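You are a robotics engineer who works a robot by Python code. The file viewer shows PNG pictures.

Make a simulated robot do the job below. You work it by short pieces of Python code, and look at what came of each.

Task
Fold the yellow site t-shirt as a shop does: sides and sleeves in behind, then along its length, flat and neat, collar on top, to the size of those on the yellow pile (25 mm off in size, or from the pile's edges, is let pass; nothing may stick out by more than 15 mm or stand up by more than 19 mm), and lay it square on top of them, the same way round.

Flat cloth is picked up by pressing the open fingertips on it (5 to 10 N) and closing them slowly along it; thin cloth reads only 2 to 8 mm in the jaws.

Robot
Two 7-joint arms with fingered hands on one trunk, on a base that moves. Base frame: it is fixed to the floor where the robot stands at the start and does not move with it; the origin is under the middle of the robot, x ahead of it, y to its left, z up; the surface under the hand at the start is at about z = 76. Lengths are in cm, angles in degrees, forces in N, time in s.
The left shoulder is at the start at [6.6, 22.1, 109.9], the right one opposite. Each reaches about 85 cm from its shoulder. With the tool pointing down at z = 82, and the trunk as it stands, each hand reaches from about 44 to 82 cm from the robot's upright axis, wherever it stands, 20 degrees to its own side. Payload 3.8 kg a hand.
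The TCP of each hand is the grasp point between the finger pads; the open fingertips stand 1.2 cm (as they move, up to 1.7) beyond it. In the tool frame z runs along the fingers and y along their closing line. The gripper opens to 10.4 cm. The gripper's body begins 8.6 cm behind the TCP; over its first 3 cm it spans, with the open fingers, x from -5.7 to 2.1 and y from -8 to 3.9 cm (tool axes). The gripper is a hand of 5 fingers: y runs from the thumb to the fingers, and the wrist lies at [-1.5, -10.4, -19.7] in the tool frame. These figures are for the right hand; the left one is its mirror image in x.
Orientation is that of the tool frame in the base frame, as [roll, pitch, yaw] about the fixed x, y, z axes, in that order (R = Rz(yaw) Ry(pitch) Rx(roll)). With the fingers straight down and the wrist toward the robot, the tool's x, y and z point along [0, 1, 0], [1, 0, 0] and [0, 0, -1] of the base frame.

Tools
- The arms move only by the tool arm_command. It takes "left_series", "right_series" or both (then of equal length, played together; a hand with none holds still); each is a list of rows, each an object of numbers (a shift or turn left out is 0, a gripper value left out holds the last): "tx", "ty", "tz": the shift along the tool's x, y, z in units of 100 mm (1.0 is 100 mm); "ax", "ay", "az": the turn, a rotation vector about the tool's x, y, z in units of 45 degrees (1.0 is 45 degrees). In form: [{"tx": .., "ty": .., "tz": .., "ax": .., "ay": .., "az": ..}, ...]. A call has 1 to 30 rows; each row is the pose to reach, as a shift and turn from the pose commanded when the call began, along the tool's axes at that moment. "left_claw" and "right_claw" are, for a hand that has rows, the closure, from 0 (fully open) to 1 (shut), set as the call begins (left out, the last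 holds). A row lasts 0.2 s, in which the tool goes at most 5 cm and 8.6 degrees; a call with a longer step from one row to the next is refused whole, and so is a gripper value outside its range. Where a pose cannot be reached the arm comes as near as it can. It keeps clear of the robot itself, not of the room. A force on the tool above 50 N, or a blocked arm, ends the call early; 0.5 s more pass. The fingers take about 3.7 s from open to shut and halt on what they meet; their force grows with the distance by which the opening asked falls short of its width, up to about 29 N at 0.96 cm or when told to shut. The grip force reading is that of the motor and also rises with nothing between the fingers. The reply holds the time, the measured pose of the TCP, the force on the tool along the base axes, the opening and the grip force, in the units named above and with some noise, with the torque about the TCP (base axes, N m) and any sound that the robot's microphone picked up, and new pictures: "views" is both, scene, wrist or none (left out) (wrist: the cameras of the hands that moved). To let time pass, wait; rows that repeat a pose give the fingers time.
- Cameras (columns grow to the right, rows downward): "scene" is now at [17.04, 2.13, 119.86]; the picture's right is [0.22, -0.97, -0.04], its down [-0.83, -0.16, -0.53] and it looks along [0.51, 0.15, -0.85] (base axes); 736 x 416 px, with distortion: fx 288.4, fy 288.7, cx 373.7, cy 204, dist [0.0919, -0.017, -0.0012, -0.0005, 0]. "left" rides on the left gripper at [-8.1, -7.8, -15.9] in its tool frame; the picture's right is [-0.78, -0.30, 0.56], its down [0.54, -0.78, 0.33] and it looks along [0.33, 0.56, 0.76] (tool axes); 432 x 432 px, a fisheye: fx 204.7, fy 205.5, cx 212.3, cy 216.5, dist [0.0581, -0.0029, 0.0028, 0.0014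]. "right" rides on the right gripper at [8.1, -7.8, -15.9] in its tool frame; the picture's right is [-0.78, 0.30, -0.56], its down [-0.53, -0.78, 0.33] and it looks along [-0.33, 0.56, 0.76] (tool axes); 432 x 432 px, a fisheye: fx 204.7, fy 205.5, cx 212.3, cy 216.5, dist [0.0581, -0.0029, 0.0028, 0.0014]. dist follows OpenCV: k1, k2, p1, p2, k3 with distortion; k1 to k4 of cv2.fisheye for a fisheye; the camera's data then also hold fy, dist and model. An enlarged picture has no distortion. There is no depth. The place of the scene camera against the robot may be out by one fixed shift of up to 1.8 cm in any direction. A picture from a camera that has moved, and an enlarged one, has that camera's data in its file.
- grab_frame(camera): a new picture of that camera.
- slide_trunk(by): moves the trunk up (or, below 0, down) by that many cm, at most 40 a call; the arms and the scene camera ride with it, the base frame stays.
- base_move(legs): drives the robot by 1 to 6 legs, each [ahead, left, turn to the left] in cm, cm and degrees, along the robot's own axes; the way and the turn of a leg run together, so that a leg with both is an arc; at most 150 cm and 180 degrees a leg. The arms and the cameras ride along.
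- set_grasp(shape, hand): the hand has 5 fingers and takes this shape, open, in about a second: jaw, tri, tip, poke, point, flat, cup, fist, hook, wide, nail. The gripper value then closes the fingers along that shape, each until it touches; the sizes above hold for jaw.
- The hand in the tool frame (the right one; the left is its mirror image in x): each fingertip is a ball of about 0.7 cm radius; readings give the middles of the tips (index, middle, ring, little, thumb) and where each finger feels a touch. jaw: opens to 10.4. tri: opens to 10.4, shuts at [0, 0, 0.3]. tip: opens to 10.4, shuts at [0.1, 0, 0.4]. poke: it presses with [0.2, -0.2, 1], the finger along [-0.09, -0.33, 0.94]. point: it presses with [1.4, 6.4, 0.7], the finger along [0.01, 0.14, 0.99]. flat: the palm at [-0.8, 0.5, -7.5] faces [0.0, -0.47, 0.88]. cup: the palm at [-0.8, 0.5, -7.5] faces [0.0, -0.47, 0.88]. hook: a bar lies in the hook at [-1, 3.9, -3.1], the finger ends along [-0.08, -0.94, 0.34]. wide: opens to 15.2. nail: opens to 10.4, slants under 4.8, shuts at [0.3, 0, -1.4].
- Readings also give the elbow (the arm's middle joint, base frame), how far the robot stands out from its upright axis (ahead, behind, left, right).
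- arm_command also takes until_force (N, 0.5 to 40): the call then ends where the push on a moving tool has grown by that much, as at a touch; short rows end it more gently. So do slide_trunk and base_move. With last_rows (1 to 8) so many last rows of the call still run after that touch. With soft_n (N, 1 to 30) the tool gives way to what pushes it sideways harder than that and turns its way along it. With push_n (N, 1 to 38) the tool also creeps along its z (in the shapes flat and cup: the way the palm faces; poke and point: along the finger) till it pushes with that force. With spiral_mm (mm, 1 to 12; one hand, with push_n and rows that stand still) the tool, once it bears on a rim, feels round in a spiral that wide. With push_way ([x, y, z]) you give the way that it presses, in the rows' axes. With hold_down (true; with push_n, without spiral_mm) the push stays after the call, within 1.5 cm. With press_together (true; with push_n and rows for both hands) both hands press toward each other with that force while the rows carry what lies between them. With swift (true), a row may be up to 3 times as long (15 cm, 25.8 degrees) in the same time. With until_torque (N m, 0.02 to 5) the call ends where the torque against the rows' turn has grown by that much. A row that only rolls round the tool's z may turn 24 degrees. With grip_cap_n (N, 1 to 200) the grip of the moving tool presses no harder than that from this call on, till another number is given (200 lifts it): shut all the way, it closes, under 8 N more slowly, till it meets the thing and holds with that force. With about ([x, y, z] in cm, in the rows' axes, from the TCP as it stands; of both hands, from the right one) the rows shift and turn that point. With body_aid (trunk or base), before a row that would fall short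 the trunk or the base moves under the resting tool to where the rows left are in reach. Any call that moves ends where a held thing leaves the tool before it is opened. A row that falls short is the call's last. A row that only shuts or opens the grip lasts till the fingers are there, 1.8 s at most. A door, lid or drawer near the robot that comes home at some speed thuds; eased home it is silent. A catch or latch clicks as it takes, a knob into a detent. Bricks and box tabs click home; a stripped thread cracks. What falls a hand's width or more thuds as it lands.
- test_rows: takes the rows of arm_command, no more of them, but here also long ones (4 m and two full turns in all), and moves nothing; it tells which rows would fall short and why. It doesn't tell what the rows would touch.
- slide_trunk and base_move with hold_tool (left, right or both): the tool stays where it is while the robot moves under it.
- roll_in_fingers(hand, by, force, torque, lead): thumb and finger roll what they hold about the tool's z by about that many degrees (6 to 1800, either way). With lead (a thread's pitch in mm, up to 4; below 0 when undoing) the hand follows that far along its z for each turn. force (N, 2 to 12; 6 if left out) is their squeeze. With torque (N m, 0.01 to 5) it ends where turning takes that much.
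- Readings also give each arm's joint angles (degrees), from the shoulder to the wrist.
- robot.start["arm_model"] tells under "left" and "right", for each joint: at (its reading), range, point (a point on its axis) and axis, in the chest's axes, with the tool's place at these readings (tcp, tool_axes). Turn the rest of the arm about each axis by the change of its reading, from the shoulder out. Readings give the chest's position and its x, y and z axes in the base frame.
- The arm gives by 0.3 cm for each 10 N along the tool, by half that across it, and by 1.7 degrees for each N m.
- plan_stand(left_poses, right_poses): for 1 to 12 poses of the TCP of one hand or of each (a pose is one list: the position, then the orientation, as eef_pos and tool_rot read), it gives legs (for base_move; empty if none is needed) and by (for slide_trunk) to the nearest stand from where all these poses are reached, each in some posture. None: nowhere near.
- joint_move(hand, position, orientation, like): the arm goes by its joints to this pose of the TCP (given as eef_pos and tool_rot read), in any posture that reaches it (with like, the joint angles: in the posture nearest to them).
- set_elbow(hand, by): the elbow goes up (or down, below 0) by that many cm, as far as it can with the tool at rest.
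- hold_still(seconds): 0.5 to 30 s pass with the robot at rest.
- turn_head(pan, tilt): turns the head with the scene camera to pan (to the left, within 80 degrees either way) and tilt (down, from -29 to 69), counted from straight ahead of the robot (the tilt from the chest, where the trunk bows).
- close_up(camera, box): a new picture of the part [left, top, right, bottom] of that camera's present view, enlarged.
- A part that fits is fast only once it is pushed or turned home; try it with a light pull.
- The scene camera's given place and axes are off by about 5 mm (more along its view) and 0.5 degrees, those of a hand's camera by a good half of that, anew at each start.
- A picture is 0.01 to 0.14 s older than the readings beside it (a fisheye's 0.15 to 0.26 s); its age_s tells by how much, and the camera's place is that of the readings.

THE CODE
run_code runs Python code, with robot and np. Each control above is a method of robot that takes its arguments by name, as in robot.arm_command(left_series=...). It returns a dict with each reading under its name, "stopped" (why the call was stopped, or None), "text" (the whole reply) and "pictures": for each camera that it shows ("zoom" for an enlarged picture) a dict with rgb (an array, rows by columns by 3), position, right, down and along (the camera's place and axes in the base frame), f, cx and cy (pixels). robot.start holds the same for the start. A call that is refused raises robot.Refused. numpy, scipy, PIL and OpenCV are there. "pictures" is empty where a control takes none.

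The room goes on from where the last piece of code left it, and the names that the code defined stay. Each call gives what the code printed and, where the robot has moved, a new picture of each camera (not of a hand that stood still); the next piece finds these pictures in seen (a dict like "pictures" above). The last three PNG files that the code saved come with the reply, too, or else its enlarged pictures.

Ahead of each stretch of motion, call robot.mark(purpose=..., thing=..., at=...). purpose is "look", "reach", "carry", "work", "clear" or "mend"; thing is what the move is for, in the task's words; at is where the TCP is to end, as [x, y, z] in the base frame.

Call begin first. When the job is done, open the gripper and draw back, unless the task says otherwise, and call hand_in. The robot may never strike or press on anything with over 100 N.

Request:
begin()

```text
The code runs in /workdir/runs/start0.
time_s: 0.0
left_eef_pos: [41.62, 28.4, 105.33]
left_tool_rot: [179.6, 0.1, 90.3]
left_wrist_force: [0.0, 0.0, 0.0]
left_wrist_torque: [0.0, 0.0, 0.0]
left_finger_gap: 10.37
left_grasp_force: 0.1
left_shape: jaw
left_fingertips: [[-0.59, 5.8, 0.31], [1.1, 5.91, 0.37], [2.67, 6.03, 0.04], [4.29, 5.67, -1.85], [0.04, -5.92, 0.2]]
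left_joint angles: [51.0, 76.9, -4.1, 134.3, 79.2, -98.0, 44.5]
left_elbow: [13.3, 50.5, 106.5]
right_eef_pos: [49.97, -11.08, 106.35]
right_tool_rot: [179.9, -0.3, 89.6]
right_wrist_force: [0.0, 0.0, 0.0]
right_wrist_torque: [0.0, 0.0, 0.0]
right_finger_gap: 10.37
right_grasp_force: 0.1
right_shape: jaw
right_fingertips: [[0.59, 5.82, 0.35], [-1.11, 5.87, 0.38], [-2.78, 5.86, 0.04], [-4.3, 5.68, -1.93], [-0.03, -5.86, 0.18]]
right_joint angles: [107.2, 45.5, -67.7, 116.5, -109.7, 98.4, -114.3]
right_elbow: [28.8, -41.01, 113.3]
trunk travel left (down, up): [-18.2, 27.5]
robot x, y, heading: [0.01, -0.09, 0.1]
stands out: [58.0, 34.0, 58.0, 48.0]
chest position: [2.74, 0.01, 110.64]
chest axes: [[0.9804, -0.0001, -0.197], [0.0, 1.0, -0.0001], [0.197, 0.0, 0.9804]]
head pan, tilt: [13.0, 46.9]
at 0 s; pictures: scene, right, left
```

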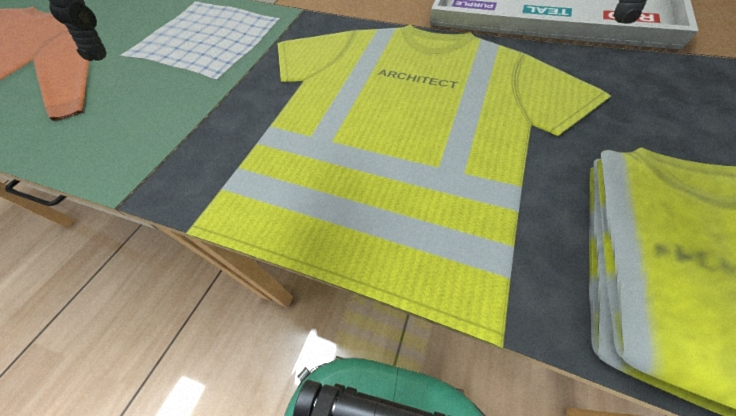

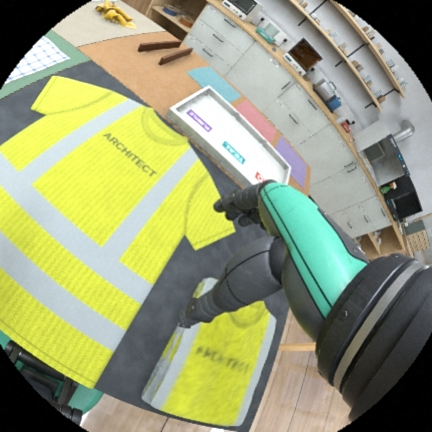

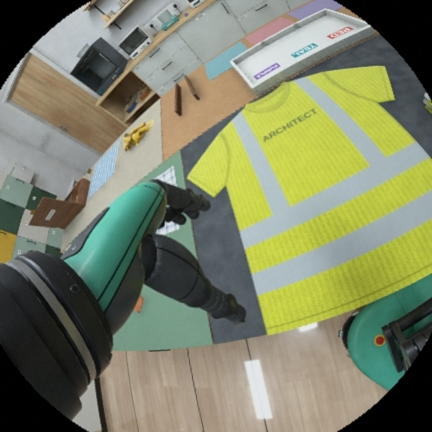

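```python
import numpy as np, cv2, json
from PIL import Image
s=robot.start
for k,v in s.items():
    if k not in('pictures','text'): print(k, v)
for k,p in s['pictures'].items():
    print(k,{a:(b if a!='rgb' else b.shape) for a,b in p.items()})
im=Image.fromarray(s['pictures']['scene']['rgb']); im.resize((1472,832),Image.LANCZOS).save('s0.png')
print([m for m in dir(robot) if not m.startswith('_')])
```

```text
stopped None
time_s 0.0
left_eef_pos [41.62, 28.4, 105.33]
left_tool_rot [179.6, 0.1, 90.3]
left_wrist_force [0.0, 0.0, 0.0]
left_wrist_torque [0.0, 0.0, 0.0]
left_finger_gap 10.37
left_grasp_force 0.1
left_shape jaw
left_fingertips [[-0.59, 5.8, 0.31], [1.1, 5.91, 0.37], [2.67, 6.03, 0.04], [4.29, 5.67, -1.85], [0.04, -5.92, 0.2]]
left_joint angles [51.0, 76.9, -4.1, 134.3, 79.2, -98.0, 44.5]
left_elbow [13.3, 50.5, 106.5]
right_eef_pos [49.97, -11.08, 106.35]
right_tool_rot [179.9, -0.3, 89.6]
right_wrist_force [0.0, 0.0, 0.0]
right_wrist_torque [0.0, 0.0, 0.0]
right_finger_gap 10.37
right_grasp_force 0.1
right_shape jaw
right_fingertips [[0.59, 5.82, 0.35], [-1.11, 5.87, 0.38], [-2.78, 5.86, 0.04], [-4.3, 5.68, -1.93], [-0.03, -5.86, 0.18]]
right_joint angles [107.2, 45.5, -67.7, 116.5, -109.7, 98.4, -114.3]
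right_elbow [28.8, -41.01, 113.3]
trunk travel left (down, up) [-18.2, 27.5]
robot x, y, heading [0.01, -0.09, 0.1]
stands out [58.0, 34.0, 58.0, 48.0]
chest position [2.74, 0.01, 110.64]
chest axes [[0.9804, -0.0001, -0.197], [0.0, 1.0, -0.0001], [0.197, 0.0, 0.9804]]
head pan, tilt [13.0, 46.9]
arm_model {'left': {'at': [51.0, 76.86, -4.09, 134.28, 79.24, -97.98, 44.53], 'range': [[-66.0, 170.0], [-23.0, 147.0], [-147.0, 147.0], [2.0, 144.0], [-164.0, 164.0], [-115.0, 115.0], [-172.0, 172.0]], 'point': [[3.97, 15.2, 0.02], [3.97, 22.1, 0.02], [5.52, 30.64, -1.23], [11.14, 50.49, -1.99], [16.75, 45.26, 5.76], [24.88, 29.84, 19.67], [29.02, 29.85, 16.04]], 'axis': [[0.0, -1.0, -0.0001], [0.6292, 0.0, 0.7773], [-0.1767, -0.9738, 0.143], [0.7101, -0.2267, -0.6666], [-0.3646, 0.6915, -0.6236], [-0.4593, -0.7161, -0.5256], [-0.7516, -0.0021, 0.6596]], 'slides': [False, False, False, False, False, False, False], 'tcp': [39.13, 28.37, 2.48], 'tool_axes': [[-0.0046, 1.0, -0.002], [0.9791, 0.0049, 0.2033], [0.2033, -0.001, -0.9791]]}, 'right': {'at': [107.16, 45.55, -67.66, 116.49, -109.74, 98.38, -114.3], 'range': [[-66.0, 170.0], [-23.0, 147.0], [-147.0, 147.0], [2.0, 144.0], [-164.0, 164.0], [-115.0, 115.0], [-172.0, 172.0]], 'point': [[3.97, -15.21, 0.02], [3.97, -22.12, 0.02], [9.83, -28.37, 1.83], [25.04, -41.05, 7.71], [29.23, -32.65, 13.27], [32.93, -12.62, 22.35], [37.05, -12.62, 18.71]], 'axis': [[0.0, -1.0, -0.0001], [0.2954, 0.0001, -0.9554], [0.6691, -0.7138, 0.2068], [-0.5324, -0.2662, 0.8035], [0.1656, 0.8982, 0.4073], [-0.6015, 0.4193, -0.68], [0.7491, 0.0001, -0.6625]], 'slides': [False, False, False, False, False, False, False], 'tcp': [47.11, -11.09, 5.12], 'tool_axes': [[0.0056, 1.0, 0.0065], [0.9799, -0.0068, 0.1995], [0.1995, 0.0052, -0.9799]]}}
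scene {'position': array([ 17.04,   2.13, 119.86]), 'right': array([ 0.2206, -0.9744, -0.0443]), 'down': array([-0.8317, -0.1642, -0.5304]), 'along': array([ 0.5096,  0.1538, -0.8466]), 'f': 288.4, 'cx': 373.7, 'cy': 204.0, 'fy': 288.7, 'dist': array([ 0.0919, -0.017 , -0.0012, -0.0005,  0.    ]), 'model': 'radial', 'age_s': 0.02, 'rgb': (416, 736, 3)}
right {'position': array([ 42.11,  -2.98, 122.33]), 'right': array([ 0.2895, -0.7808,  0.5536]), 'down': array([-0.7803, -0.5276, -0.336 ]), 'along': array([ 0.5544, -0.3346, -0.762 ]), 'f': 204.7, 'cx': 212.3, 'cy': 216.5, 'fy': 205.5, 'dist': array([ 0.0581, -0.0029,  0.0028,  0.0014]), 'model': 'fisheye', 'age_s': 0.229, 'rgb': (432, 432, 3)}
left {'position': array([ 33.72,  20.13, 121.24]), 'right': array([-0.2901, -0.7782, -0.557 ]), 'down': array([-0.7772,  0.5311, -0.3373]), 'along': array([ 0.5584,  0.3351, -0.759 ]), 'f': 204.7, 'cx': 212.3, 'cy': 216.5, 'fy': 205.5, 'dist': array([ 0.0581, -0.0029,  0.0028,  0.0014]), 'model': 'fisheye', 'age_s': 0.187, 'rgb': (432, 432, 3)}
['Refused', 'start']
at 0 s; pictures: s0.png
```

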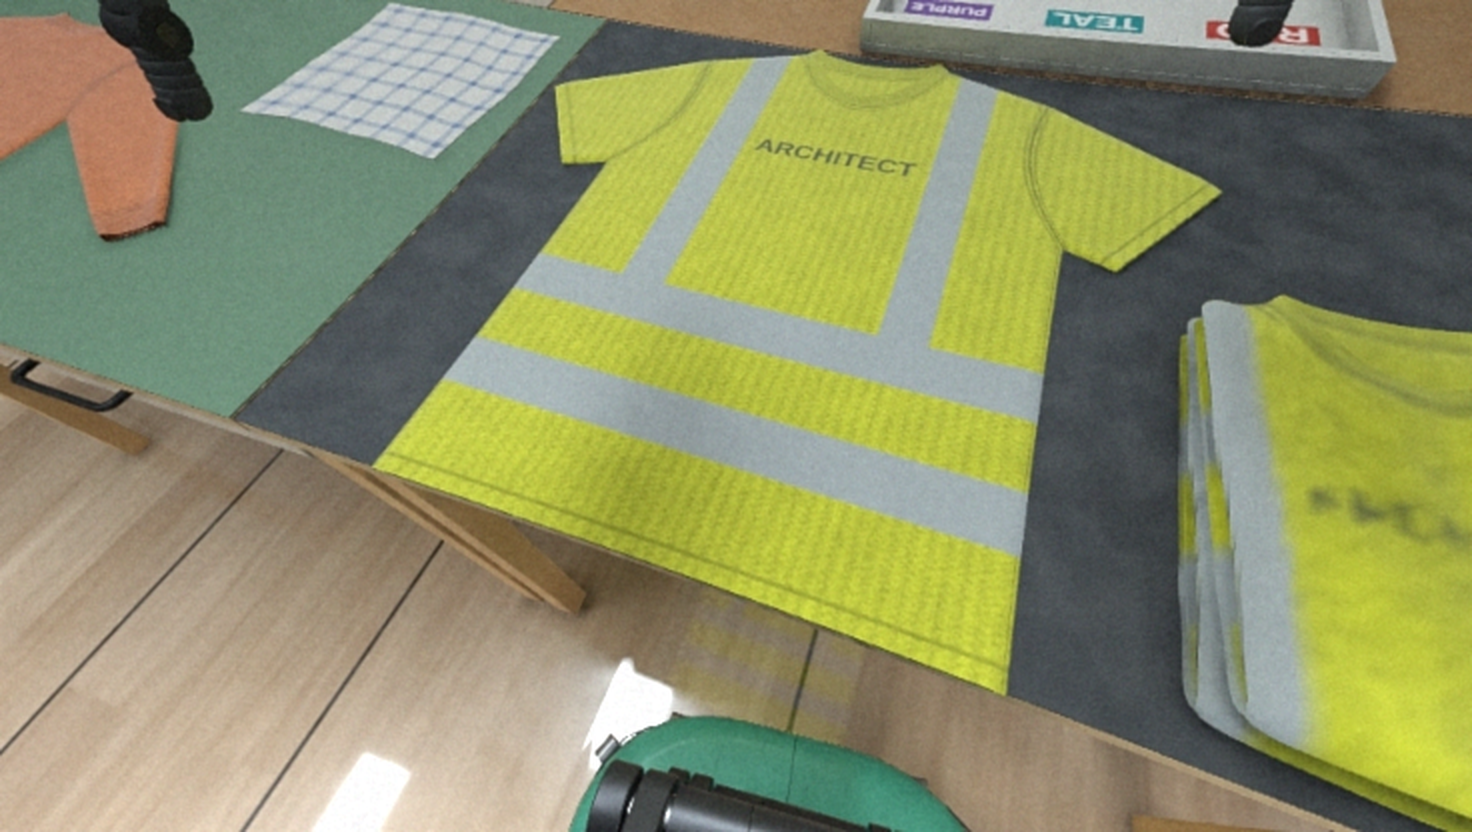

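```python
from PIL import ImageDraw
def proj(p,P):
    P=np.asarray(P,float); d=P-np.asarray(p['position'])
    x=d@p['right']; y=d@p['down']; z=d@p['along']
    fx=p['f']; fy=p.get('fy',fx) or fx; dist=p.get('dist'); model=p.get('model')
    if model=='fisheye':
        r=np.hypot(x,y)+1e-9; th=np.arctan2(r,z); k=dist
        td=th*(1+k[0]*th**2+k[1]*th**4+k[2]*th**6+k[3]*th**8)
        u=fx*td*x/r+p['cx']; v=fy*td*y/r+p['cy']; ok=th<1.4
    else:
        ok=z>1e-3; z=np.where(ok,z,1); a=x/z; b=y/z
        if dist is not None and model=='radial':
            k1,k2,p1,p2,k3=dist; r2=a*a+b*b; ok=ok&(r2<3.2)
            s=1+k1*r2+k2*r2**2+k3*r2**3
            a,b=a*s+2*p1*a*b+p2*(r2+2*a*a), b*s+p1*(r2+2*b*b)+2*p2*a*b
        u=fx*a+p['cx']; v=fy*b+p['cy']
    return u,v,ok
def ray(p,u,v):
    fx=p['f']; fy=p.get('fy',fx) or fx; K=np.array([[fx,0,p['cx']],[0,fy,p['cy']],[0,0,1.]])
    pt=np.array([[[u,v]]],float); model=p.get('model')
    if model=='fisheye':
        a=(u-p['cx'])/fx; b=(v-p['cy'])/fy; td=np.hypot(a,b)+1e-9; k=p['dist']; th=td
        for i in range(20): th=td/(1+k[0]*th**2+k[1]*th**4+k[2]*th**6+k[3]*th**8)
        d=np.array([np.sin(th)*a/td,np.sin(th)*b/td,np.cos(th)])
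    elif model=='radial':
        q=cv2.undistortPointsIter(pt,K,np.array(p['dist']),None,None,(3,50,1e-9))[0,0]; d=np.array([q[0],q[1],1])
    else: d=np.array([(u-p['cx'])/fx,(v-p['cy'])/fy,1])
    w=d[0]*np.array(p['right'])+d[1]*np.array(p['down'])+d[2]*np.array(p['along'])
    return w/np.linalg.norm(w)
def hit(p,u,v,z=76):
    w=ray(p,u,v); o=np.array(p['position']); return o+w*(z-o[2])/w[2]
def tri(obs):
    A=np.zeros((3,3)); b=np.zeros(3)
    for p,u,v in obs:
        w=ray(p,u,v); M=np.eye(3)-np.outer(w,w); A+=M; b+=M@np.array(p['position'])
    X=np.linalg.solve(A,b)
    return X,[round(float(np.linalg.norm(np.cross(X-np.array(p['position']),ray(p,u,v)))),2) for p,u,v in obs]
def ortho(p,z=76,xr=(10,100),yr=(-70,60),s=9,grid=10,name=None,pts=None):
    xs=xr[1]-(np.arange(int((xr[1]-xr[0])*s))+.5)/s; ys=yr[1]-(np.arange(int((yr[1]-yr[0])*s))+.5)/s
    X,Y=np.meshgrid(xs,ys,indexing='ij'); P=np.stack([X,Y,np.full_like(X,z)],-1)
    u,v,ok=proj(p,P); u=np.where(ok,u,-10)
    o=cv2.remap(p['rgb'],u.astype('f4'),v.astype('f4'),cv2.INTER_CUBIC)
    im=Image.fromarray(o); 
    if grid:
        d=ImageDraw.Draw(im,'RGBA')
        for x in np.arange(np.ceil(xr[0]/grid)*grid,xr[1],grid):
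            r=(xr[1]-x)*s; d.line([(0,r),(im.width,r)],fill=(255,0,0,90)); d.text((2,r-11),'%g'%x,fill=(255,60,60,255))
        for y in np.arange(np.ceil(yr[0]/grid)*grid,yr[1],grid):
            c=(yr[1]-y)*s; d.line([(c,0),(c,im.height)],fill=(255,0,0,90)); d.text((c+2,2),'%g'%y,fill=(255,60,60,255))
    if pts is not None:
        d=ImageDraw.Draw(im,'RGBA')
        for q in pts:
            c=(yr[1]-q[1])*s; r=(xr[1]-q[0])*s; d.ellipse([c-3,r-3,c+3,r+3],outline=(0,0,255,255))
    if name: im.save(name)
    return im
P0=s['pictures']
ortho(P0['scene'],name='o1.png'); ortho(P0['right'],name='o2.png'); ortho(P0['left'],name='o3.png')
```

```text
at 0 s; pictures: o1.png, o2.png, o3.png
```

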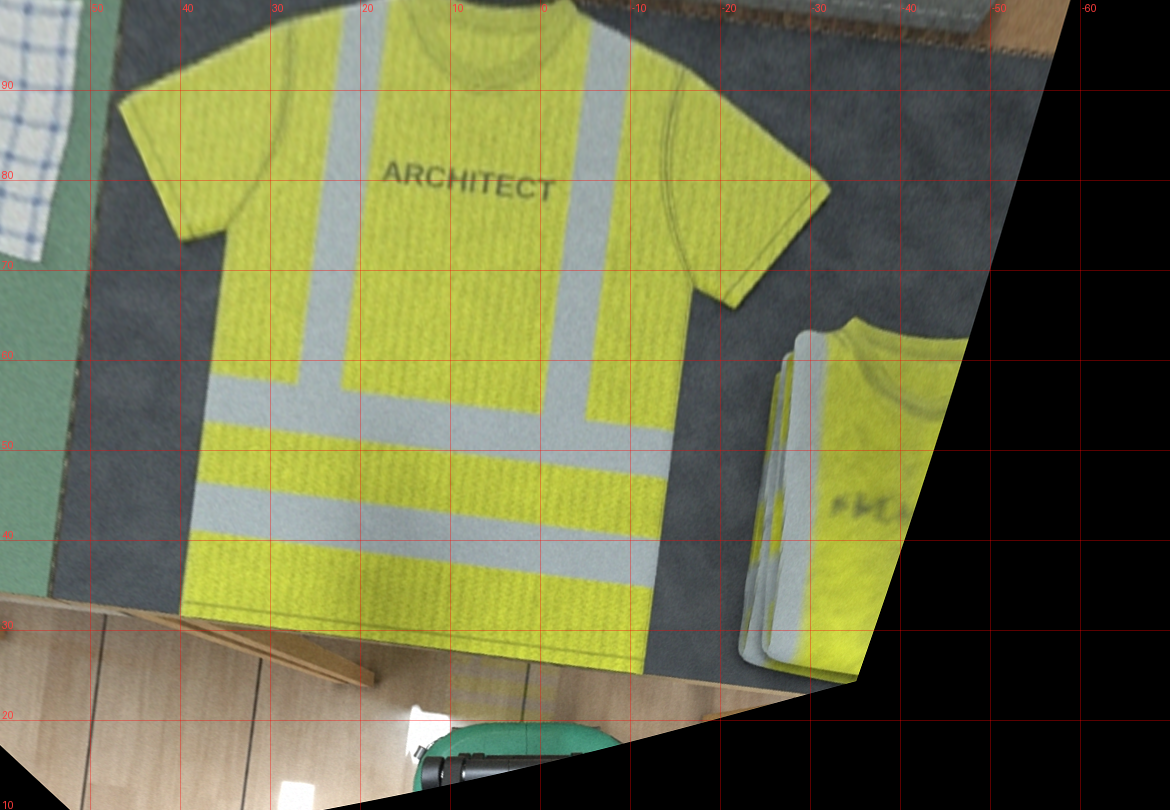

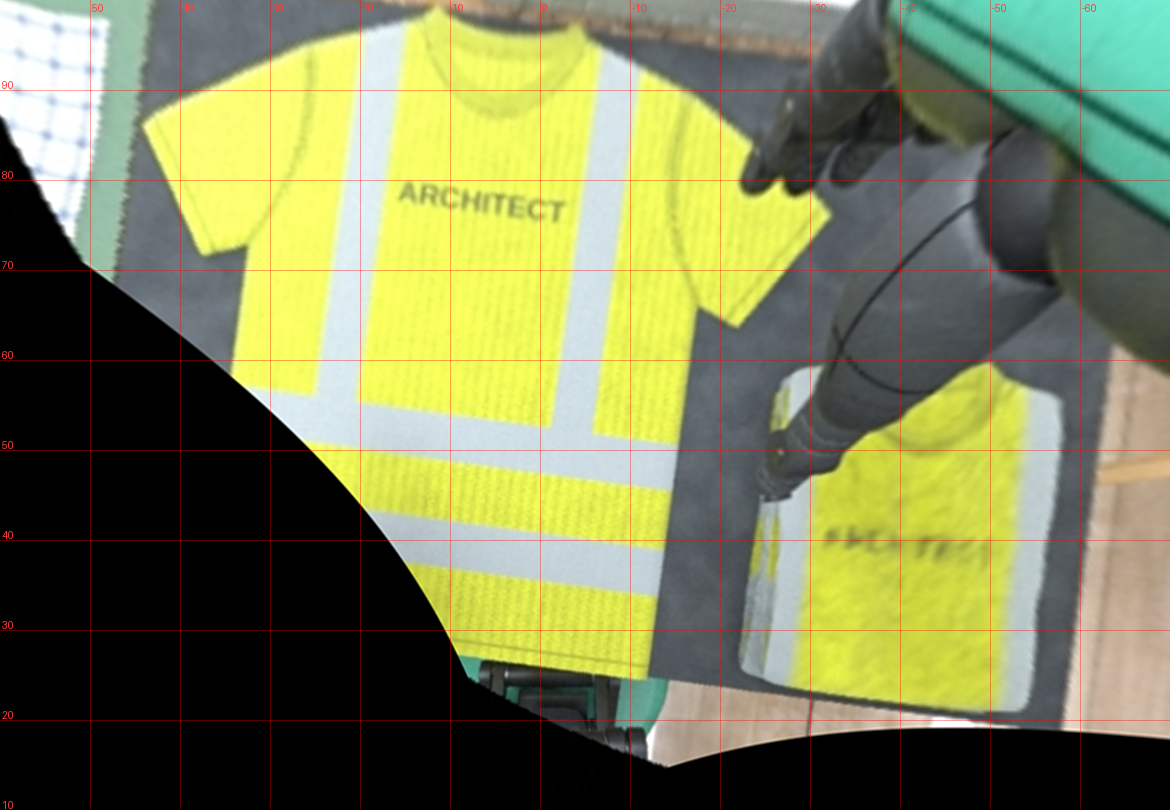

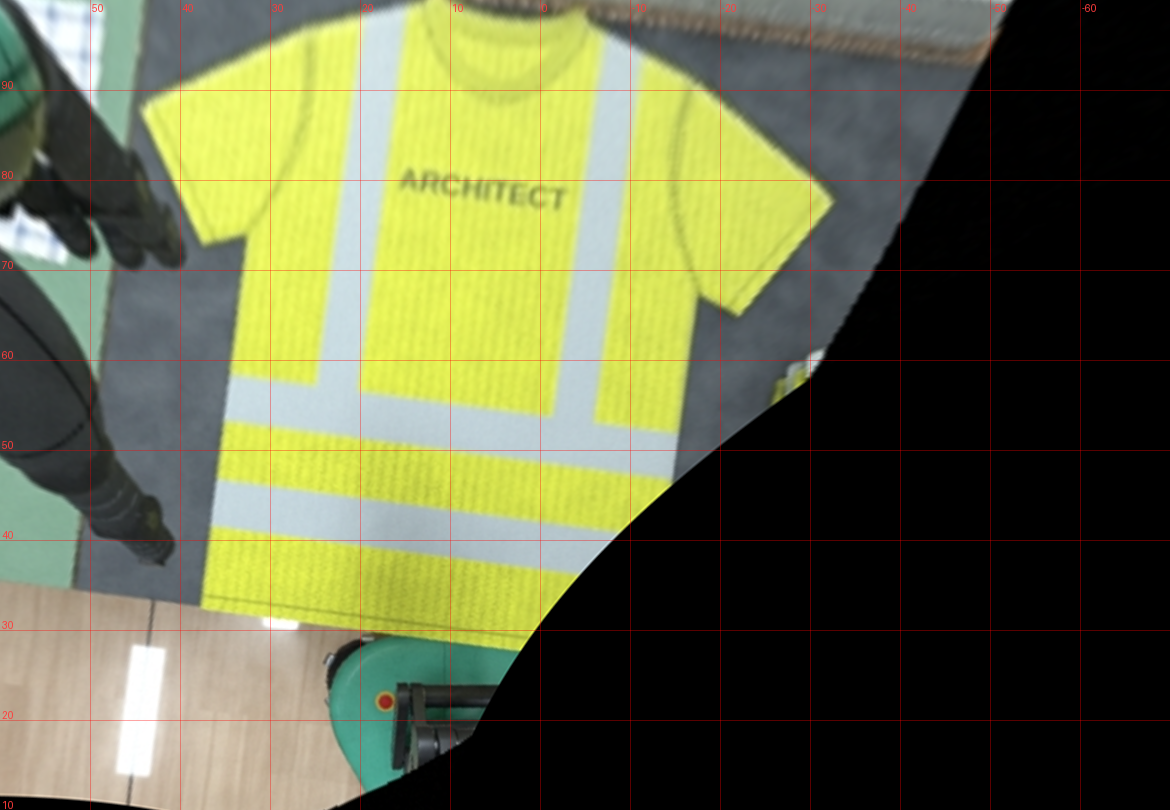

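```python
def cu(cam,box,name):
    r=robot.close_up(camera=cam,box=box); p=r['pictures']['zoom']; Image.fromarray(p['rgb']).save(name); return p
z1=cu('scene',[350,10,530,112],'z1.png')
z2=cu('scene',[520,130,736,416],'z2.png')
z3=cu('right',[125,265,295,432],'z3.png')
print({a:(b if a!='rgb' else b.shape) for a,b in z1.items()})
```

```text
{'position': array([ 17.04,   2.13, 119.86]), 'right': array([ 0.2206, -0.9744, -0.0443]), 'down': array([-0.8317, -0.1642, -0.5304]), 'along': array([ 0.5096,  0.1538, -0.8466]), 'f': 1213.7, 'cx': 98.4, 'cy': 787.6, 'age_s': 0.02, 'rgb': (416, 736, 3)}
at 0 s; pictures: z1.png, z2.png, z3.png
```

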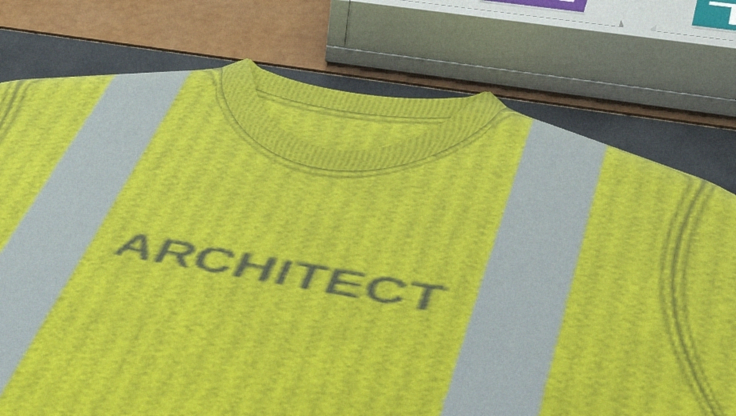

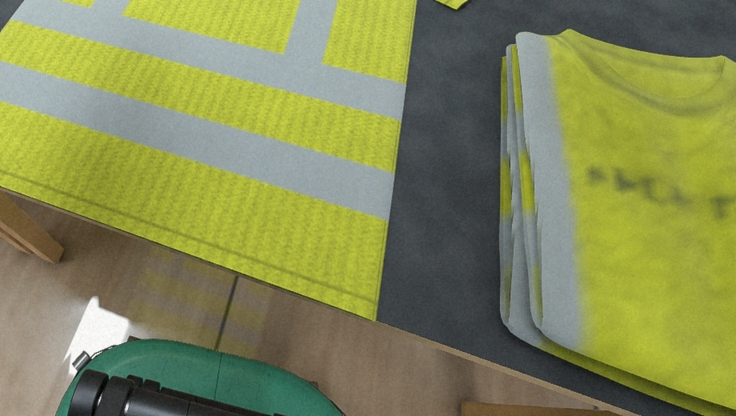

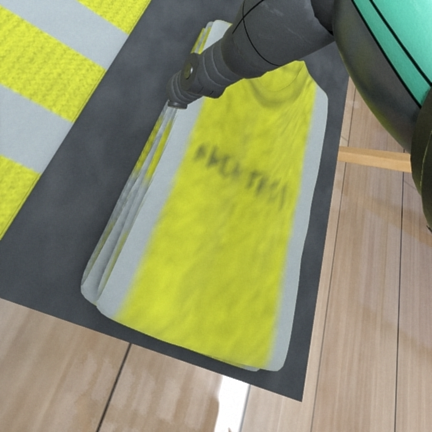

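```python
z4=cu('left',[320,270,432,400],'z4.png')
z5=cu('right',[0,310,120,432],'z5.png')
z6=cu('scene',[260,310,500,416],'z6.png')
```

```text
at 0 s; pictures: z4.png, z5.png, z6.png
```

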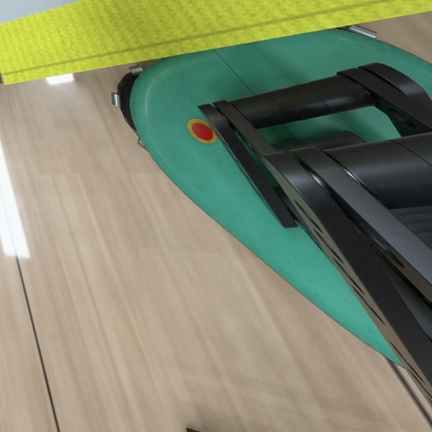

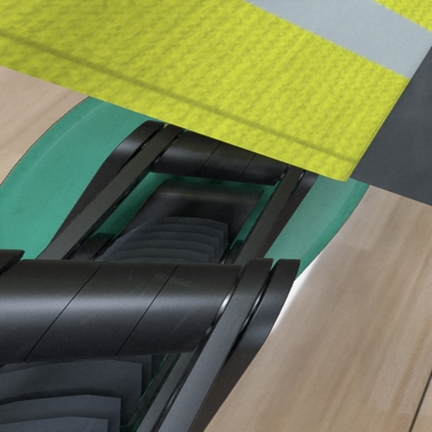

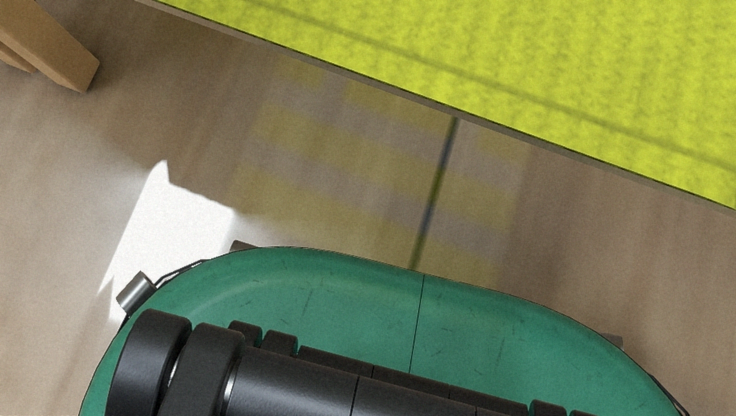

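```python
def xz(obs):
    A=[];b=[]
    for p,u,v in obs:
        w=ray(p,u,v); o=p['position']; n=np.array([w[2],-w[0]]); n/=np.linalg.norm(n); A.append(n); b.append(n@o[[0,2]])
    return np.linalg.lstsq(np.array(A),np.array(b),rcond=None)[0]
print('upper front',xz([(z6,350,370),(z5,120,263),(z4,380,143)]), xz([(z6,350,370),(z5,120,263)]),xz([(z6,350,370),(z4,380,143)]))
print('lower front',xz([(z5,230,140),(z4,290,87)]),xz([(z6,400,372),(z5,230,140)]))
for z in (40,60,70,76,80): print(z,hit(z6,140,312,z).round(1),hit(z5,297,262,z).round(1),hit(z4,265,155,z).round(1))
for z in (15,25,30): print('base',z,hit(z6,420,275,z).round(1),hit(z6,130,290,z).round(1),hit(z4,115,100,z).round(1),hit(z4,400,365,z).round(1),hit(z4,250,240,z).round(1))
print('leg',hit(z6,100,62,0),hit(z6,82,94,0))
# matched points from the ortho pictures (x,y at z=76) -> triangulate
def op(c,r): return np.array([100-r/9,60-c/9,76.])
M={'Lsl_top':[(119,104),(143,124),(141,108)],'Lsl_bot':[(180,241),(203,255),(202,245)],'Larm':[(226,230),(247,245),(246,235)],
'Rarm':[(694,288),(697,306),(699,294)],'Rsl_bot':[(735,309),(737,327),(738,316)],'Rsl_top':[(831,189),(831,214),(833,201)],
'Lband':[(341,389),(357,402),(357,391)],'Rband':[(541,413),(551,427),(553,415)],'hemL':[(180,615),None,(201,608)],'hemR':[(643,674),(647,680),None]}
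for k,v in M.items():
    obs=[]
    for cam,q in zip(('scene','right','left'),v):
        if q: u,vv,_=proj(P0[cam],op(*q)); obs.append((P0[cam],float(u),float(vv)))
    print(k,[op(*q)[:2].round(1).tolist() for q in v if q],tri(obs)[0].round(1), tri(obs[1:])[0].round(1) if len(obs)==3 else '')
```

```text
upper front [15.72830391 68.84597185] [15.4872926  69.46772728] [15.36072455 65.36003005]
lower front [19.78635804 57.53835899] [15.38004593 44.74957691]
40 [14.6 21.6 40. ] [  1.1 -17.9  40. ] [ 7.8  8.5 40. ]
60 [15.2 16.7 60. ] [ 11.  -14.2  60. ] [14.2 11.4 60. ]
70 [15.5 14.3 70. ] [ 16.  -12.4  70. ] [17.4 12.8 70. ]
76 [15.7 12.8 76. ] [ 19.  -11.4  76. ] [19.3 13.7 76. ]
80 [15.8 11.9 80. ] [ 21.  -10.6  80. ] [20.6 14.2 80. ]
base 15 [23.2  0.9 15. ] [15.5 29.4 15. ] [16.9 28.1 15. ] [-28.6   9.9  15. ] [-13.   18.8  15. ]
base 25 [22.6  1.  25. ] [15.6 26.8 25. ] [18.5 27.3 25. ] [-22.7  10.9  25. ] [-8.6 18.9 25. ]
base 30 [22.3  1.1 30. ] [15.7 25.5 30. ] [19.3 26.9 30. ] [-19.8  11.4  30. ] [-6.4 19.  30. ]
leg [39.14412593 46.26098605  0.        ] [34.79514801 47.08097681  0.        ]
Lsl_top [[88.4, 46.8], [86.2, 44.1], [88.0, 44.3]] [85.  43.5 77.9] [85.5 43.2 77.4]
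Lsl_bot [[73.2, 40.0], [71.7, 37.4], [72.8, 37.6]] [71.  37.2 77.6] [71.5 37.  76.9]
Larm [[74.4, 34.9], [72.8, 32.6], [73.9, 32.7]] [72.1 32.4 77.6] [72.7 32.3 76.8]
Rarm [[68.0, -17.1], [66.0, -17.4], [67.3, -17.7]] [ 65.6 -16.4  77.8] [ 66.1 -17.   76.8]
Rsl_bot [[65.7, -21.7], [63.7, -21.9], [64.9, -22.0]] [ 63.4 -20.7  77.8] [ 63.9 -21.5  76.6]
Rsl_top [[79.0, -32.3], [76.2, -32.3], [77.7, -32.6]] [ 75.2 -30.4  78.3] [ 76.5 -32.   76.5]
Lband [[56.8, 22.1], [55.3, 20.3], [56.6, 20.3]] [55.2 20.4 77.7] [55.5 20.1 77. ]
Rband [[54.1, -0.1], [52.6, -1.2], [53.9, -1.4]] [52.6 -0.6 77.8] [52.8 -1.  77.1]
hemL [[31.7, 40.0], [32.4, 37.7]] [31.7 37.6 77.8] 
hemR [[25.1, -11.4], [24.4, -11.9]] [ 24.9 -11.4  77. ]
at 0 s; pictures: none, as the robot has not moved
```

```python
from scipy.spatial.transform import Rotation as Rot
from scipy.optimize import least_squares
AM=s['arm_model']
def rotm(a,t):
    a=np.asarray(a,float); a=a/np.linalg.norm(a); K=np.array([[0,-a[2],a[1]],[a[2],0,-a[0]],[-a[1],a[0],0]])
    return np.eye(3)+np.sin(t)*K+(1-np.cos(t))*K@K
def fk(h,q,full=False):
    m=AM[h]; R=np.eye(3); t=np.zeros(3); pts=[]; axs=[]
    for i in range(7):
        p=np.array(m['point'][i]); pts.append(R@p+t); axs.append(R@np.array(m['axis'][i]))
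        Ri=rotm(m['axis'][i],np.radians(q[i]-m['at'][i])); t=R@(p-Ri@p)+t; R=R@Ri
    P=R@np.array(m['tcp'])+t; T=R@np.array(m['tool_axes']).T
    return (P,T,np.array(pts),np.array(axs)) if full else (P,T)
def Rof(r): return Rot.from_euler('xyz',r,degrees=True).as_matrix()
def rpy(R): return Rot.from_matrix(R).as_euler('xyz',degrees=True)
C0=np.array(s['chest position']); CA0=np.array(s['chest axes']).T
for h in('left','right'):
    P,T,pts,_=fk(h,s[h+'_joint angles'],True); print(C0+CA0@P,rpy(CA0@T),(C0+pts@CA0.T).round(1))
def row(p0,R0,p,R):
    d=R0.T@(np.asarray(p)-p0)/10; a=Rot.from_matrix(R0.T@R).as_rotvec(degrees=True)/45
    return dict(tx=float(d[0]),ty=float(d[1]),tz=float(d[2]),ax=float(a[0]),ay=float(a[1]),az=float(a[2]))
p0=np.array(s['right_eef_pos']); R0=Rof(s['right_tool_rot'])
for x in (75,80,85,90,95,100,105):
    r=robot.test_rows(right_series=[row(p0,R0,[x,-22,78],R0)]); print(x,r['text'])
    print('   ',robot.plan_stand(right_poses=[[x,-22,78,180,0,90]])['text'])
```

```text
[ 41.58691002  28.40330625 105.35663811] [ 1.79623078e+02 -2.88075183e-02  9.02920032e+01] [[  6.6  15.2 109.9]
 [  6.6  22.1 109.9]
 [  7.9  30.7 108.3]
 [ 13.3  50.5 106.5]
 [ 20.3  45.3 113. ]
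 [ 31.   29.8 125. ]
 [ 34.3  29.9 120.6]]
[ 49.90726715 -11.04941847 106.37321301] [179.88484149  -0.25539366  89.66816802] [[  6.6 -15.2 109.9]
 [  6.6 -22.1 109.9]
 [ 12.7 -28.4 110.5]
 [ 28.8 -41.  113.3]
 [ 34.  -32.6 117.9]
 [ 39.4 -12.6 126.1]
 [ 42.7 -12.6 121.7]]
75 every row is in reach
right fingertips at the last pose, as now bent (base frame): [[80.8, -21.4, 77.8], [80.9, -23.1, 77.7], [80.9, -24.8, 78.0], [80.7, -26.4, 79.9], [69.1, -22.0, 77.8]]
    legs: [[7.5, 0.0, 0.0]]
by: -10.0
80 right hand would fall short: row 1 (row 1: joint 7 at its end (1 is at the shoulder); short by 2.1 cm and 0.0 degrees; the last pose is in reach with the trunk moved by -15.0 cm; with body_aid the robot looks for a place from which the rows are in reach)
right fingertips at the last pose, as now bent (base frame): [[85.8, -21.4, 77.8], [85.9, -23.1, 77.7], [85.9, -24.8, 78.1], [85.7, -26.4, 79.9], [74.1, -22.0, 77.8]]
    legs: [[15.0, 0.0, 0.0]]
by: -10.0
85 right hand would fall short: row 1 (row 1: joint 7 at its end (1 is at the shoulder); short by 7.9 cm and 0.0 degrees; the last pose is in reach with the trunk moved by -15.0 cm; with body_aid the robot looks for a place from which the rows are in reach)
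right fingertips at the last pose, as now bent (base frame): [[90.8, -21.4, 77.8], [90.9, -23.1, 77.7], [90.9, -24.8, 78.1], [90.7, -26.4, 80.0], [79.1, -22.0, 77.8]]
    legs: [[15.0, 0.0, 0.0]]
by: -10.0
90 right hand would fall short: row 1 (row 1: joint 7 at its end (1 is at the shoulder); short by 13.4 cm and 0.0 degrees; no clear posture reaches the last pose from here; it does with the base 10.0 cm ahead and 0.0 to the left and the trunk moved by -15.0; with body_aid the robot looks for a place from which the rows are in reach)
right fingertips at the last pose, as now bent (base frame): [[95.8, -21.4, 77.8], [95.9, -23.1, 77.7], [95.9, -24.8, 78.1], [95.7, -26.4, 80.0], [84.1, -22.0, 77.9]]
    legs: [[15.0, 0.0, 0.0], [0.0, 0.0, 15.0]]
by: -10.0
95 right hand would fall short: row 1 (row 1: the arm is stretched; short by 18.7 cm and 0.0 degrees; no clear posture reaches the last pose from here; it does with the base 20.0 cm ahead and 0.0 to the left and the trunk moved by -15.0; with body_aid the robot looks for a place from which the rows are in reach)
right fingertips at the last pose, as now bent (base frame): [[100.8, -21.4, 77.8], [100.9, -23.1, 77.7], [100.9, -24.8, 78.1], [100.7, -26.3, 80.0], [89.1, -22.0, 77.9]]
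    legs: [[15.0, 0.0, 0.0], [0.0, 0.0, 30.0]]
by: -10.0
100 right hand would fall short: row 1 (row 1: joint 7 at its end (1 is at the shoulder); short by 24.1 cm and 0.0 degrees; no clear posture reaches the last pose from here; it does with the base 20.0 cm ahead and 0.0 to the left and the trunk moved by -15.0; with body_aid the robot looks for a place from which the rows are in reach)
right fingertips at the last pose, as now bent (base frame): [[105.8, -21.4, 77.8], [105.9, -23.1, 77.7], [105.9, -24.8, 78.1], [105.7, -26.4, 80.0], [94.1, -22.0, 77.9]]
    legs: [[15.0, -7.5, 0.0], [0.0, 0.0, 30.0]]
by: -10.0
105 right hand would fall short: row 1 (row 1: the arm is stretched; short by 29.3 cm and 0.0 degrees; no clear posture reaches the last pose from here; it does with the base 30.0 cm ahead and 0.0 to the left and the trunk moved by -15.0; with body_aid the robot looks for a place from which the rows are in reach)
right fingertips at the last pose, as now bent (base frame): [[110.8, -21.4, 77.8], [110.9, -23.1, 77.7], [110.9, -24.8, 78.1], [110.7, -26.3, 80.0], [99.1, -22.0, 77.9]]
    legs: [[15.0, -7.5, 0.0], [0.0, 0.0, 30.0]]
by: -10.0
at 0 s; pictures: scene
```

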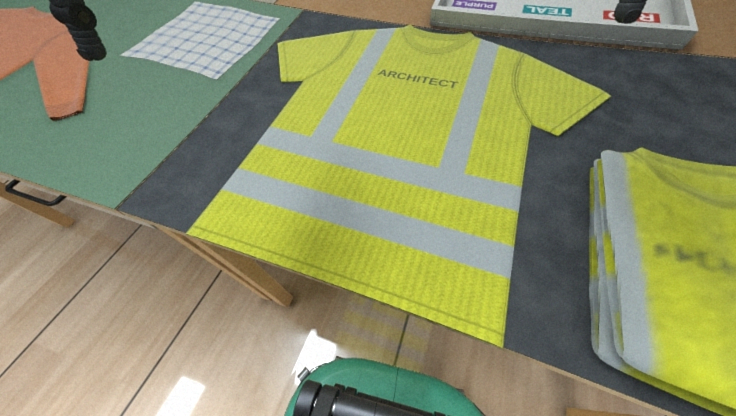

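```python
import scipy; print(scipy.__version__)
def unit(a): a=np.asarray(a,float); return a/np.linalg.norm(a,axis=-1,keepdims=True)
class Arm:
    def __init__(s_,h):
        m=AM[h]; s_.h=h; s_.at=np.array(m['at']); s_.rg=np.array(m['range']); s_.ax=unit(m['axis']); pt=np.array(m['point'])
        s_.S=pt[1]; s_.E=pt[3]; s_.W=pt[5]; T=np.array(m['tool_axes']).T; u,_,vt=np.linalg.svd(T); s_.T=u@vt
        s_.wt=s_.T.T@(s_.W-np.array(m['tcp']))
        s_.q4=np.linspace(-10,150,321); s_.Wr=np.array([s_.E+rotm(s_.ax[3],np.radians(q-s_.at[3]))@(s_.W-s_.E) for q in s_.q4]); s_.d=np.linalg.norm(s_.Wr-s_.S,axis=1)
        s_.i0=int(np.argmax(s_.d))
        s_.dec=[]
        for a1,a2,a3 in(s_.ax[:3],s_.ax[4:]):
            a2=unit(a2-(a2@a1)*a1); B=np.stack([np.cross(a2,a1),a2,a1],1); b0=np.arctan2(a3@B[:,0],a3@a1); s_.dec.append((B,b0,rotm(a2,b0)))
    def zyz(s_,R,k):
        B,b0,Rb=s_.dec[k]; M=B.T@R@Rb@B
        b=np.arccos(np.clip(M[:,2,2],-1,1)); a=np.arctan2(M[:,1,2],M[:,0,2]); c=np.arctan2(M[:,2,1],-M[:,2,0])
        at=s_.at[:3] if k==0 else s_.at[4:]
        o=np.stack([np.stack([a,b-b0,c],1),np.stack([a+np.pi,-b-b0,c+np.pi],1)],0)
        return (np.degrees(o)+at+180)%360-180
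    def ik(s_,P,T,n=48):
        # chest frame; returns q (N,7), elbow (N,3), wrist, margin(deg)
        W=P+T@s_.wt; d=np.linalg.norm(W-s_.S)
        if d>s_.d[s_.i0]-.05 or d<s_.d[-1]: return None
        q4=np.interp(-d,-s_.d[s_.i0:],s_.q4[s_.i0:]); R4=rotm(s_.ax[3],np.radians(q4-s_.at[3])); Wr=s_.E+R4@(s_.W-s_.E)
        a=unit(Wr-s_.S); b=unit(W-s_.S)
        e=unit((s_.E-s_.S)-((s_.E-s_.S)@a)*a); Fr=np.stack([a,e,np.cross(a,e)],1)
        e0=unit(np.array([0,0,-1.])+b[2]*b); e1=np.cross(b,e0); ps=np.linspace(-np.pi,np.pi,n,endpoint=False)
        ee=np.cos(ps)[:,None]*e0+np.sin(ps)[:,None]*e1
        Rs=np.stack([np.tile(b,(n,1)),ee,np.cross(b,ee)],2)@Fr.T
        qs=s_.zyz(Rs,0); Rw=np.transpose(Rs@R4,(0,2,1))@(T@s_.T.T); qw=s_.zyz(Rw,1)
        E=s_.S+Rs@(s_.E-s_.S)
        Q=np.concatenate([np.concatenate([qs[i],np.full((n,1),q4),qw[j]],1) for i in(0,1) for j in(0,1)])
        mg=np.minimum(Q-s_.rg[:,0],s_.rg[:,1]-Q); mg[:,3]=np.minimum(mg[:,3],q4-s_.q4[s_.i0]-5)
        return Q,np.tile(E,(4,1)),W,mg.min(1)
ARM={h:Arm(h) for h in('left','right')}
for h in ARM:
    A=ARM[h]; print(h,A.wt.round(2),A.d.max(),A.q4[A.i0],A.d[-13])
    P,T=fk(h,s[h+'_joint angles']); Q,E,W,mg=A.ik(P,T,180); i=np.argmin(np.abs(Q-A.at).sum(1)); print(Q[i].round(1),E[i].round(1),mg.max())
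    j=np.argmax(mg); print(Q[j].round(1),np.abs(fk(h,Q[j])[0]-P).max())
# probe the trunk: farthest x reached by the left hand with a trunk change
p0=np.array(s['left_eef_pos']); R0=Rof(s['left_tool_rot'])
for x in (76,78,80,82,84,86,88,90):
    r=robot.test_rows(left_series=[row(p0,R0,[x,22,78],R0)]); print(x,r['text'].split('\n')[0][:260])
print(r.keys())
```

```text
1.16.1
left [  1.5  -10.45 -19.73] 62.280014938961294 11.0 25.01770451983985
[ 50.8  76.2  -3.7 134.3  78.8 -98.6  44.4] [11.4 50.4 -2.2] 9.699820592897481
[   3.7   92.2   39.   134.3  -93.3   84.8 -133.9] 0.012044241410561263
right [ -1.5  -10.45 -19.72] 62.28705482808718 11.0 25.018087492728434
[ 108.3   45.8  -68.9  116.5 -109.1   97.7 -114. ] [ 24.8 -41.1   8. ] 27.50059952091908
[ 142.    46.9 -105.6  116.5  -93.7   77.2 -109.9] 0.0013195072367917504
76 every row is in reach
78 every row is in reach
80 left hand would fall short: row 1 (row 1: the arm is stretched; short by 1.8 cm and 0.0 degrees; the last pose is in reach with the trunk moved by -15.0 cm; with body_aid the robot looks for a place from which the rows are in reach)
82 left hand would fall short: row 1 (row 1: the arm is stretched; short by 4.0 cm and 0.0 degrees; the last pose is in reach with the trunk moved by -10.0 cm; with body_aid the robot looks for a place from which the rows are in reach)
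84 left hand would fall short: row 1 (row 1: the arm is stretched; short by 6.1 cm and 0.0 degrees; the last pose is in reach with the trunk moved by -10.0 cm; with body_aid the robot looks for a place from which the rows are in reach)
86 left hand would fall short: row 1 (row 1: the arm is stretched; short by 8.3 cm and 0.0 degrees; the last pose is in reach with the trunk moved by -15.0 cm; with body_aid the robot looks for a place from which the rows are in reach)
88 left hand would fall short: row 1 (row 1: the arm is stretched; short by 10.4 cm and 0.0 degrees; no clear posture reaches the last pose from here; it does with the base 10.0 cm ahead and 0.0 to the left and the trunk moved by -15.0; with body_aid the robot lo
90 left hand would fall short: row 1 (row 1: the arm is stretched; short by 12.5 cm and 0.0 degrees; no clear posture reaches the last pose from here; it does with the base 10.0 cm ahead and 0.0 to the left and the trunk moved by -15.0; with body_aid the robot lo
dict_keys(['stopped', 'text', 'left hand would fall short', 'left fingertips at the last pose, as now bent (base frame)', 'pictures'])
at 0 s; pictures: scene
```

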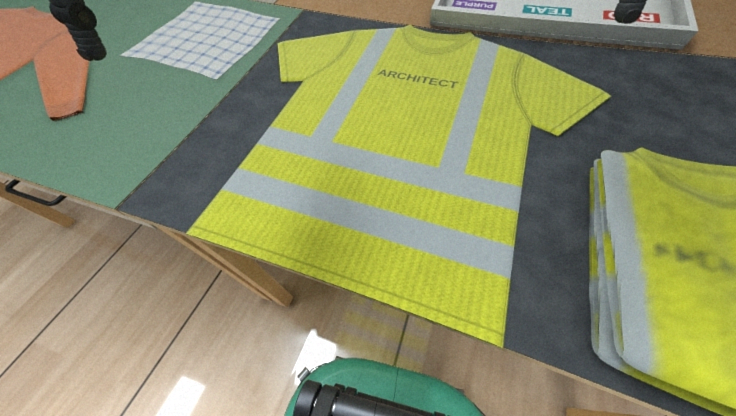

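```python
def Rx(a): return rotm([1,0,0],np.radians(a))
def Ry(a): return rotm([0,1,0],np.radians(a))
def Rz(a): return rotm([0,0,1],np.radians(a))
def toolR(az,tilt=0,lean=0):
    # az: direction of tool y (thumb->fingers); tilt about tool y; lean>0: wrist leans to the thumb side
    y=np.array([np.cos(np.radians(az)),np.sin(np.radians(az)),0]); z=np.array([0,0,-1.]); R=np.stack([np.cross(y,z),y,z],1)
    return R@Rx(-lean)@Ry(tilt)
def boxd(P,lo,hi): return np.linalg.norm(np.maximum(0,np.maximum(lo-P,P-hi)),axis=-1)
def clear(h,P,T,E,W):
    t=np.linspace(0,1,5)[:,None,None]; F=E[None]*(1-t)+W*t
    U=ARM[h].S*.3+E*.7
    sx=1 if h=='right' else -1
    H=np.array([P,P+T@[-1.5*sx,-3,-9],P+T@[8.1*sx,-7.8,-15.9]])
    def bd(X): return np.minimum(boxd(X,np.array([-10,-14,-40]),np.array([12,14,6])),np.linalg.norm(X-[8,0,14],axis=-1)-11)
    return np.minimum(np.minimum(bd(F).min(0)-5.5,bd(U)-5),bd(H).min()-4)
def score(h,P,R,st,ch=(2.74,110.64,11.36),full=False,n=36,ztab=76.7):
    Rb=Rz(st[2]); Rc=Rb@Ry(ch[2]); C=np.array([st[0],st[1],0])+Rb@[ch[0],0,ch[1]]
    Pc=Rc.T@(np.asarray(P)-C); Tc=Rc.T@R; o=ARM[h].ik(Pc,Tc,n)
    if o is None: return (-50,None) if full else -50
    Q,E,W,mg=o; cl=clear(h,Pc,Tc,E,W); ez=(E@Rc.T+C)[:,2]-ztab-9
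    sc=np.minimum(np.minimum(mg,cl*5+5),ez*5); i=np.argmax(sc)
    return (sc[i],Q[i]) if full else sc[i]
import itertools,time
def evalfold(st,sg,ch,un=4,uf=62):
    out={}
    for h,u in(('left',un),('right',uf)):
        best=(-99,)
        for az in(90,-90):
            for daz in(0,-20,20):
                sc=[];ts=[]
                ln=25*(-sg if az==90 else sg)
                for (v,z,le,tl) in((14*sg,77.5,0,(0,15,30,-15)),(-10*sg,103,0,(0,25,50,-25)),(12*sg,78.5,ln,(0,15,30,-15))):
                    k=[score(h,[u,v,z],toolR(az+daz,-t*np.sign(az),le),st,ch,n=24)-abs(t)*.05 for t in tl]; sc.append(max(k)); ts.append(tl[int(np.argmax(k))])
                    if sc[-1]<best[0]: break
                m=min(sc)-abs(daz)*.05
                if m>best[0]: best=(round(m,1),az+daz,ts,np.round(sc))
        out[h]=best
    return out
print(toolR(90,-30)@ARM['right'].wt)
t0=time.time(); res=[]
for th in(0,20,35,50,65):
    uc=-(15.7*np.cos(np.radians(th))+14*np.sin(np.radians(th))+3)
    for vc in(-50,-40,-30,-20,-10,0):
        o=evalfold((uc,vc,th),-1,(2.74,110.64,11.36)); res.append((min(o['left'][0],o['right'][0]),th,round(uc),vc,o))
for r in sorted(res,key=lambda r:-r[0])[:8]: print(r)
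print(time.time()-t0)
```

```text
[ -8.56296229 -10.44728971  17.82739506]
(np.float64(26.6), 65, -22, -30, {'left': (np.float64(26.6), -110, [30, 50, 30], array([33., 32., 28.])), 'right': (np.float64(35.0), 90, [30, 50, 30], array([47., 35., 43.]))})
(np.float64(21.4), 50, -24, -20, {'left': (np.float64(21.4), -110, [15, 25, 15], array([29., 37., 22.])), 'right': (np.float64(28.6), 90, [30, 50, 30], array([36., 33., 29.]))})
(np.float64(12.6), 35, -24, -10, {'left': (np.float64(12.6), -70, [-15, -25, -15], array([19., 32., 14.])), 'right': (np.float64(28.0), 70, [30, 50, 30], array([36., 29., 39.]))})
(np.float64(9.7), 65, -22, -20, {'left': (np.float64(9.7), -110, [30, 50, 15], array([24., 44., 11.])), 'right': (np.float64(45.3), 70, [15, 50, 15], array([46., 54., 49.]))})
(np.float64(6.9), 20, -23, 0, {'left': (np.float64(6.9), -90, [-15, -25, -15], array([20., 23.,  7.])), 'right': (np.float64(16.4), 70, [30, 50, 30], array([17., 29., 21.]))})
(np.float64(0.3), 50, -24, -10, {'left': (np.float64(0.3), -70, [-15, -25, 0], array([ 3., 34.,  1.])), 'right': (np.float64(48.6), 70, [30, 50, 30], array([50., 52., 51.]))})
(np.float64(-3.1), 35, -24, 0, {'left': (np.float64(-3.1), -90, [-15, -25, 15], array([ 4., 25., -3.])), 'right': (np.float64(33.3), 70, [30, 50, 30], array([34., 49., 34.]))})
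(np.float64(-8.0), 65, -22, -10, {'left': (np.float64(-8.0), -70, [-15, -25, 0], array([ 1., 17., -7.])), 'right': (np.float64(41.6), 70, [15, 50, 15], array([43., 49., 43.]))})
1.0518152713775635
at 0 s; pictures: none, as the robot has not moved
```

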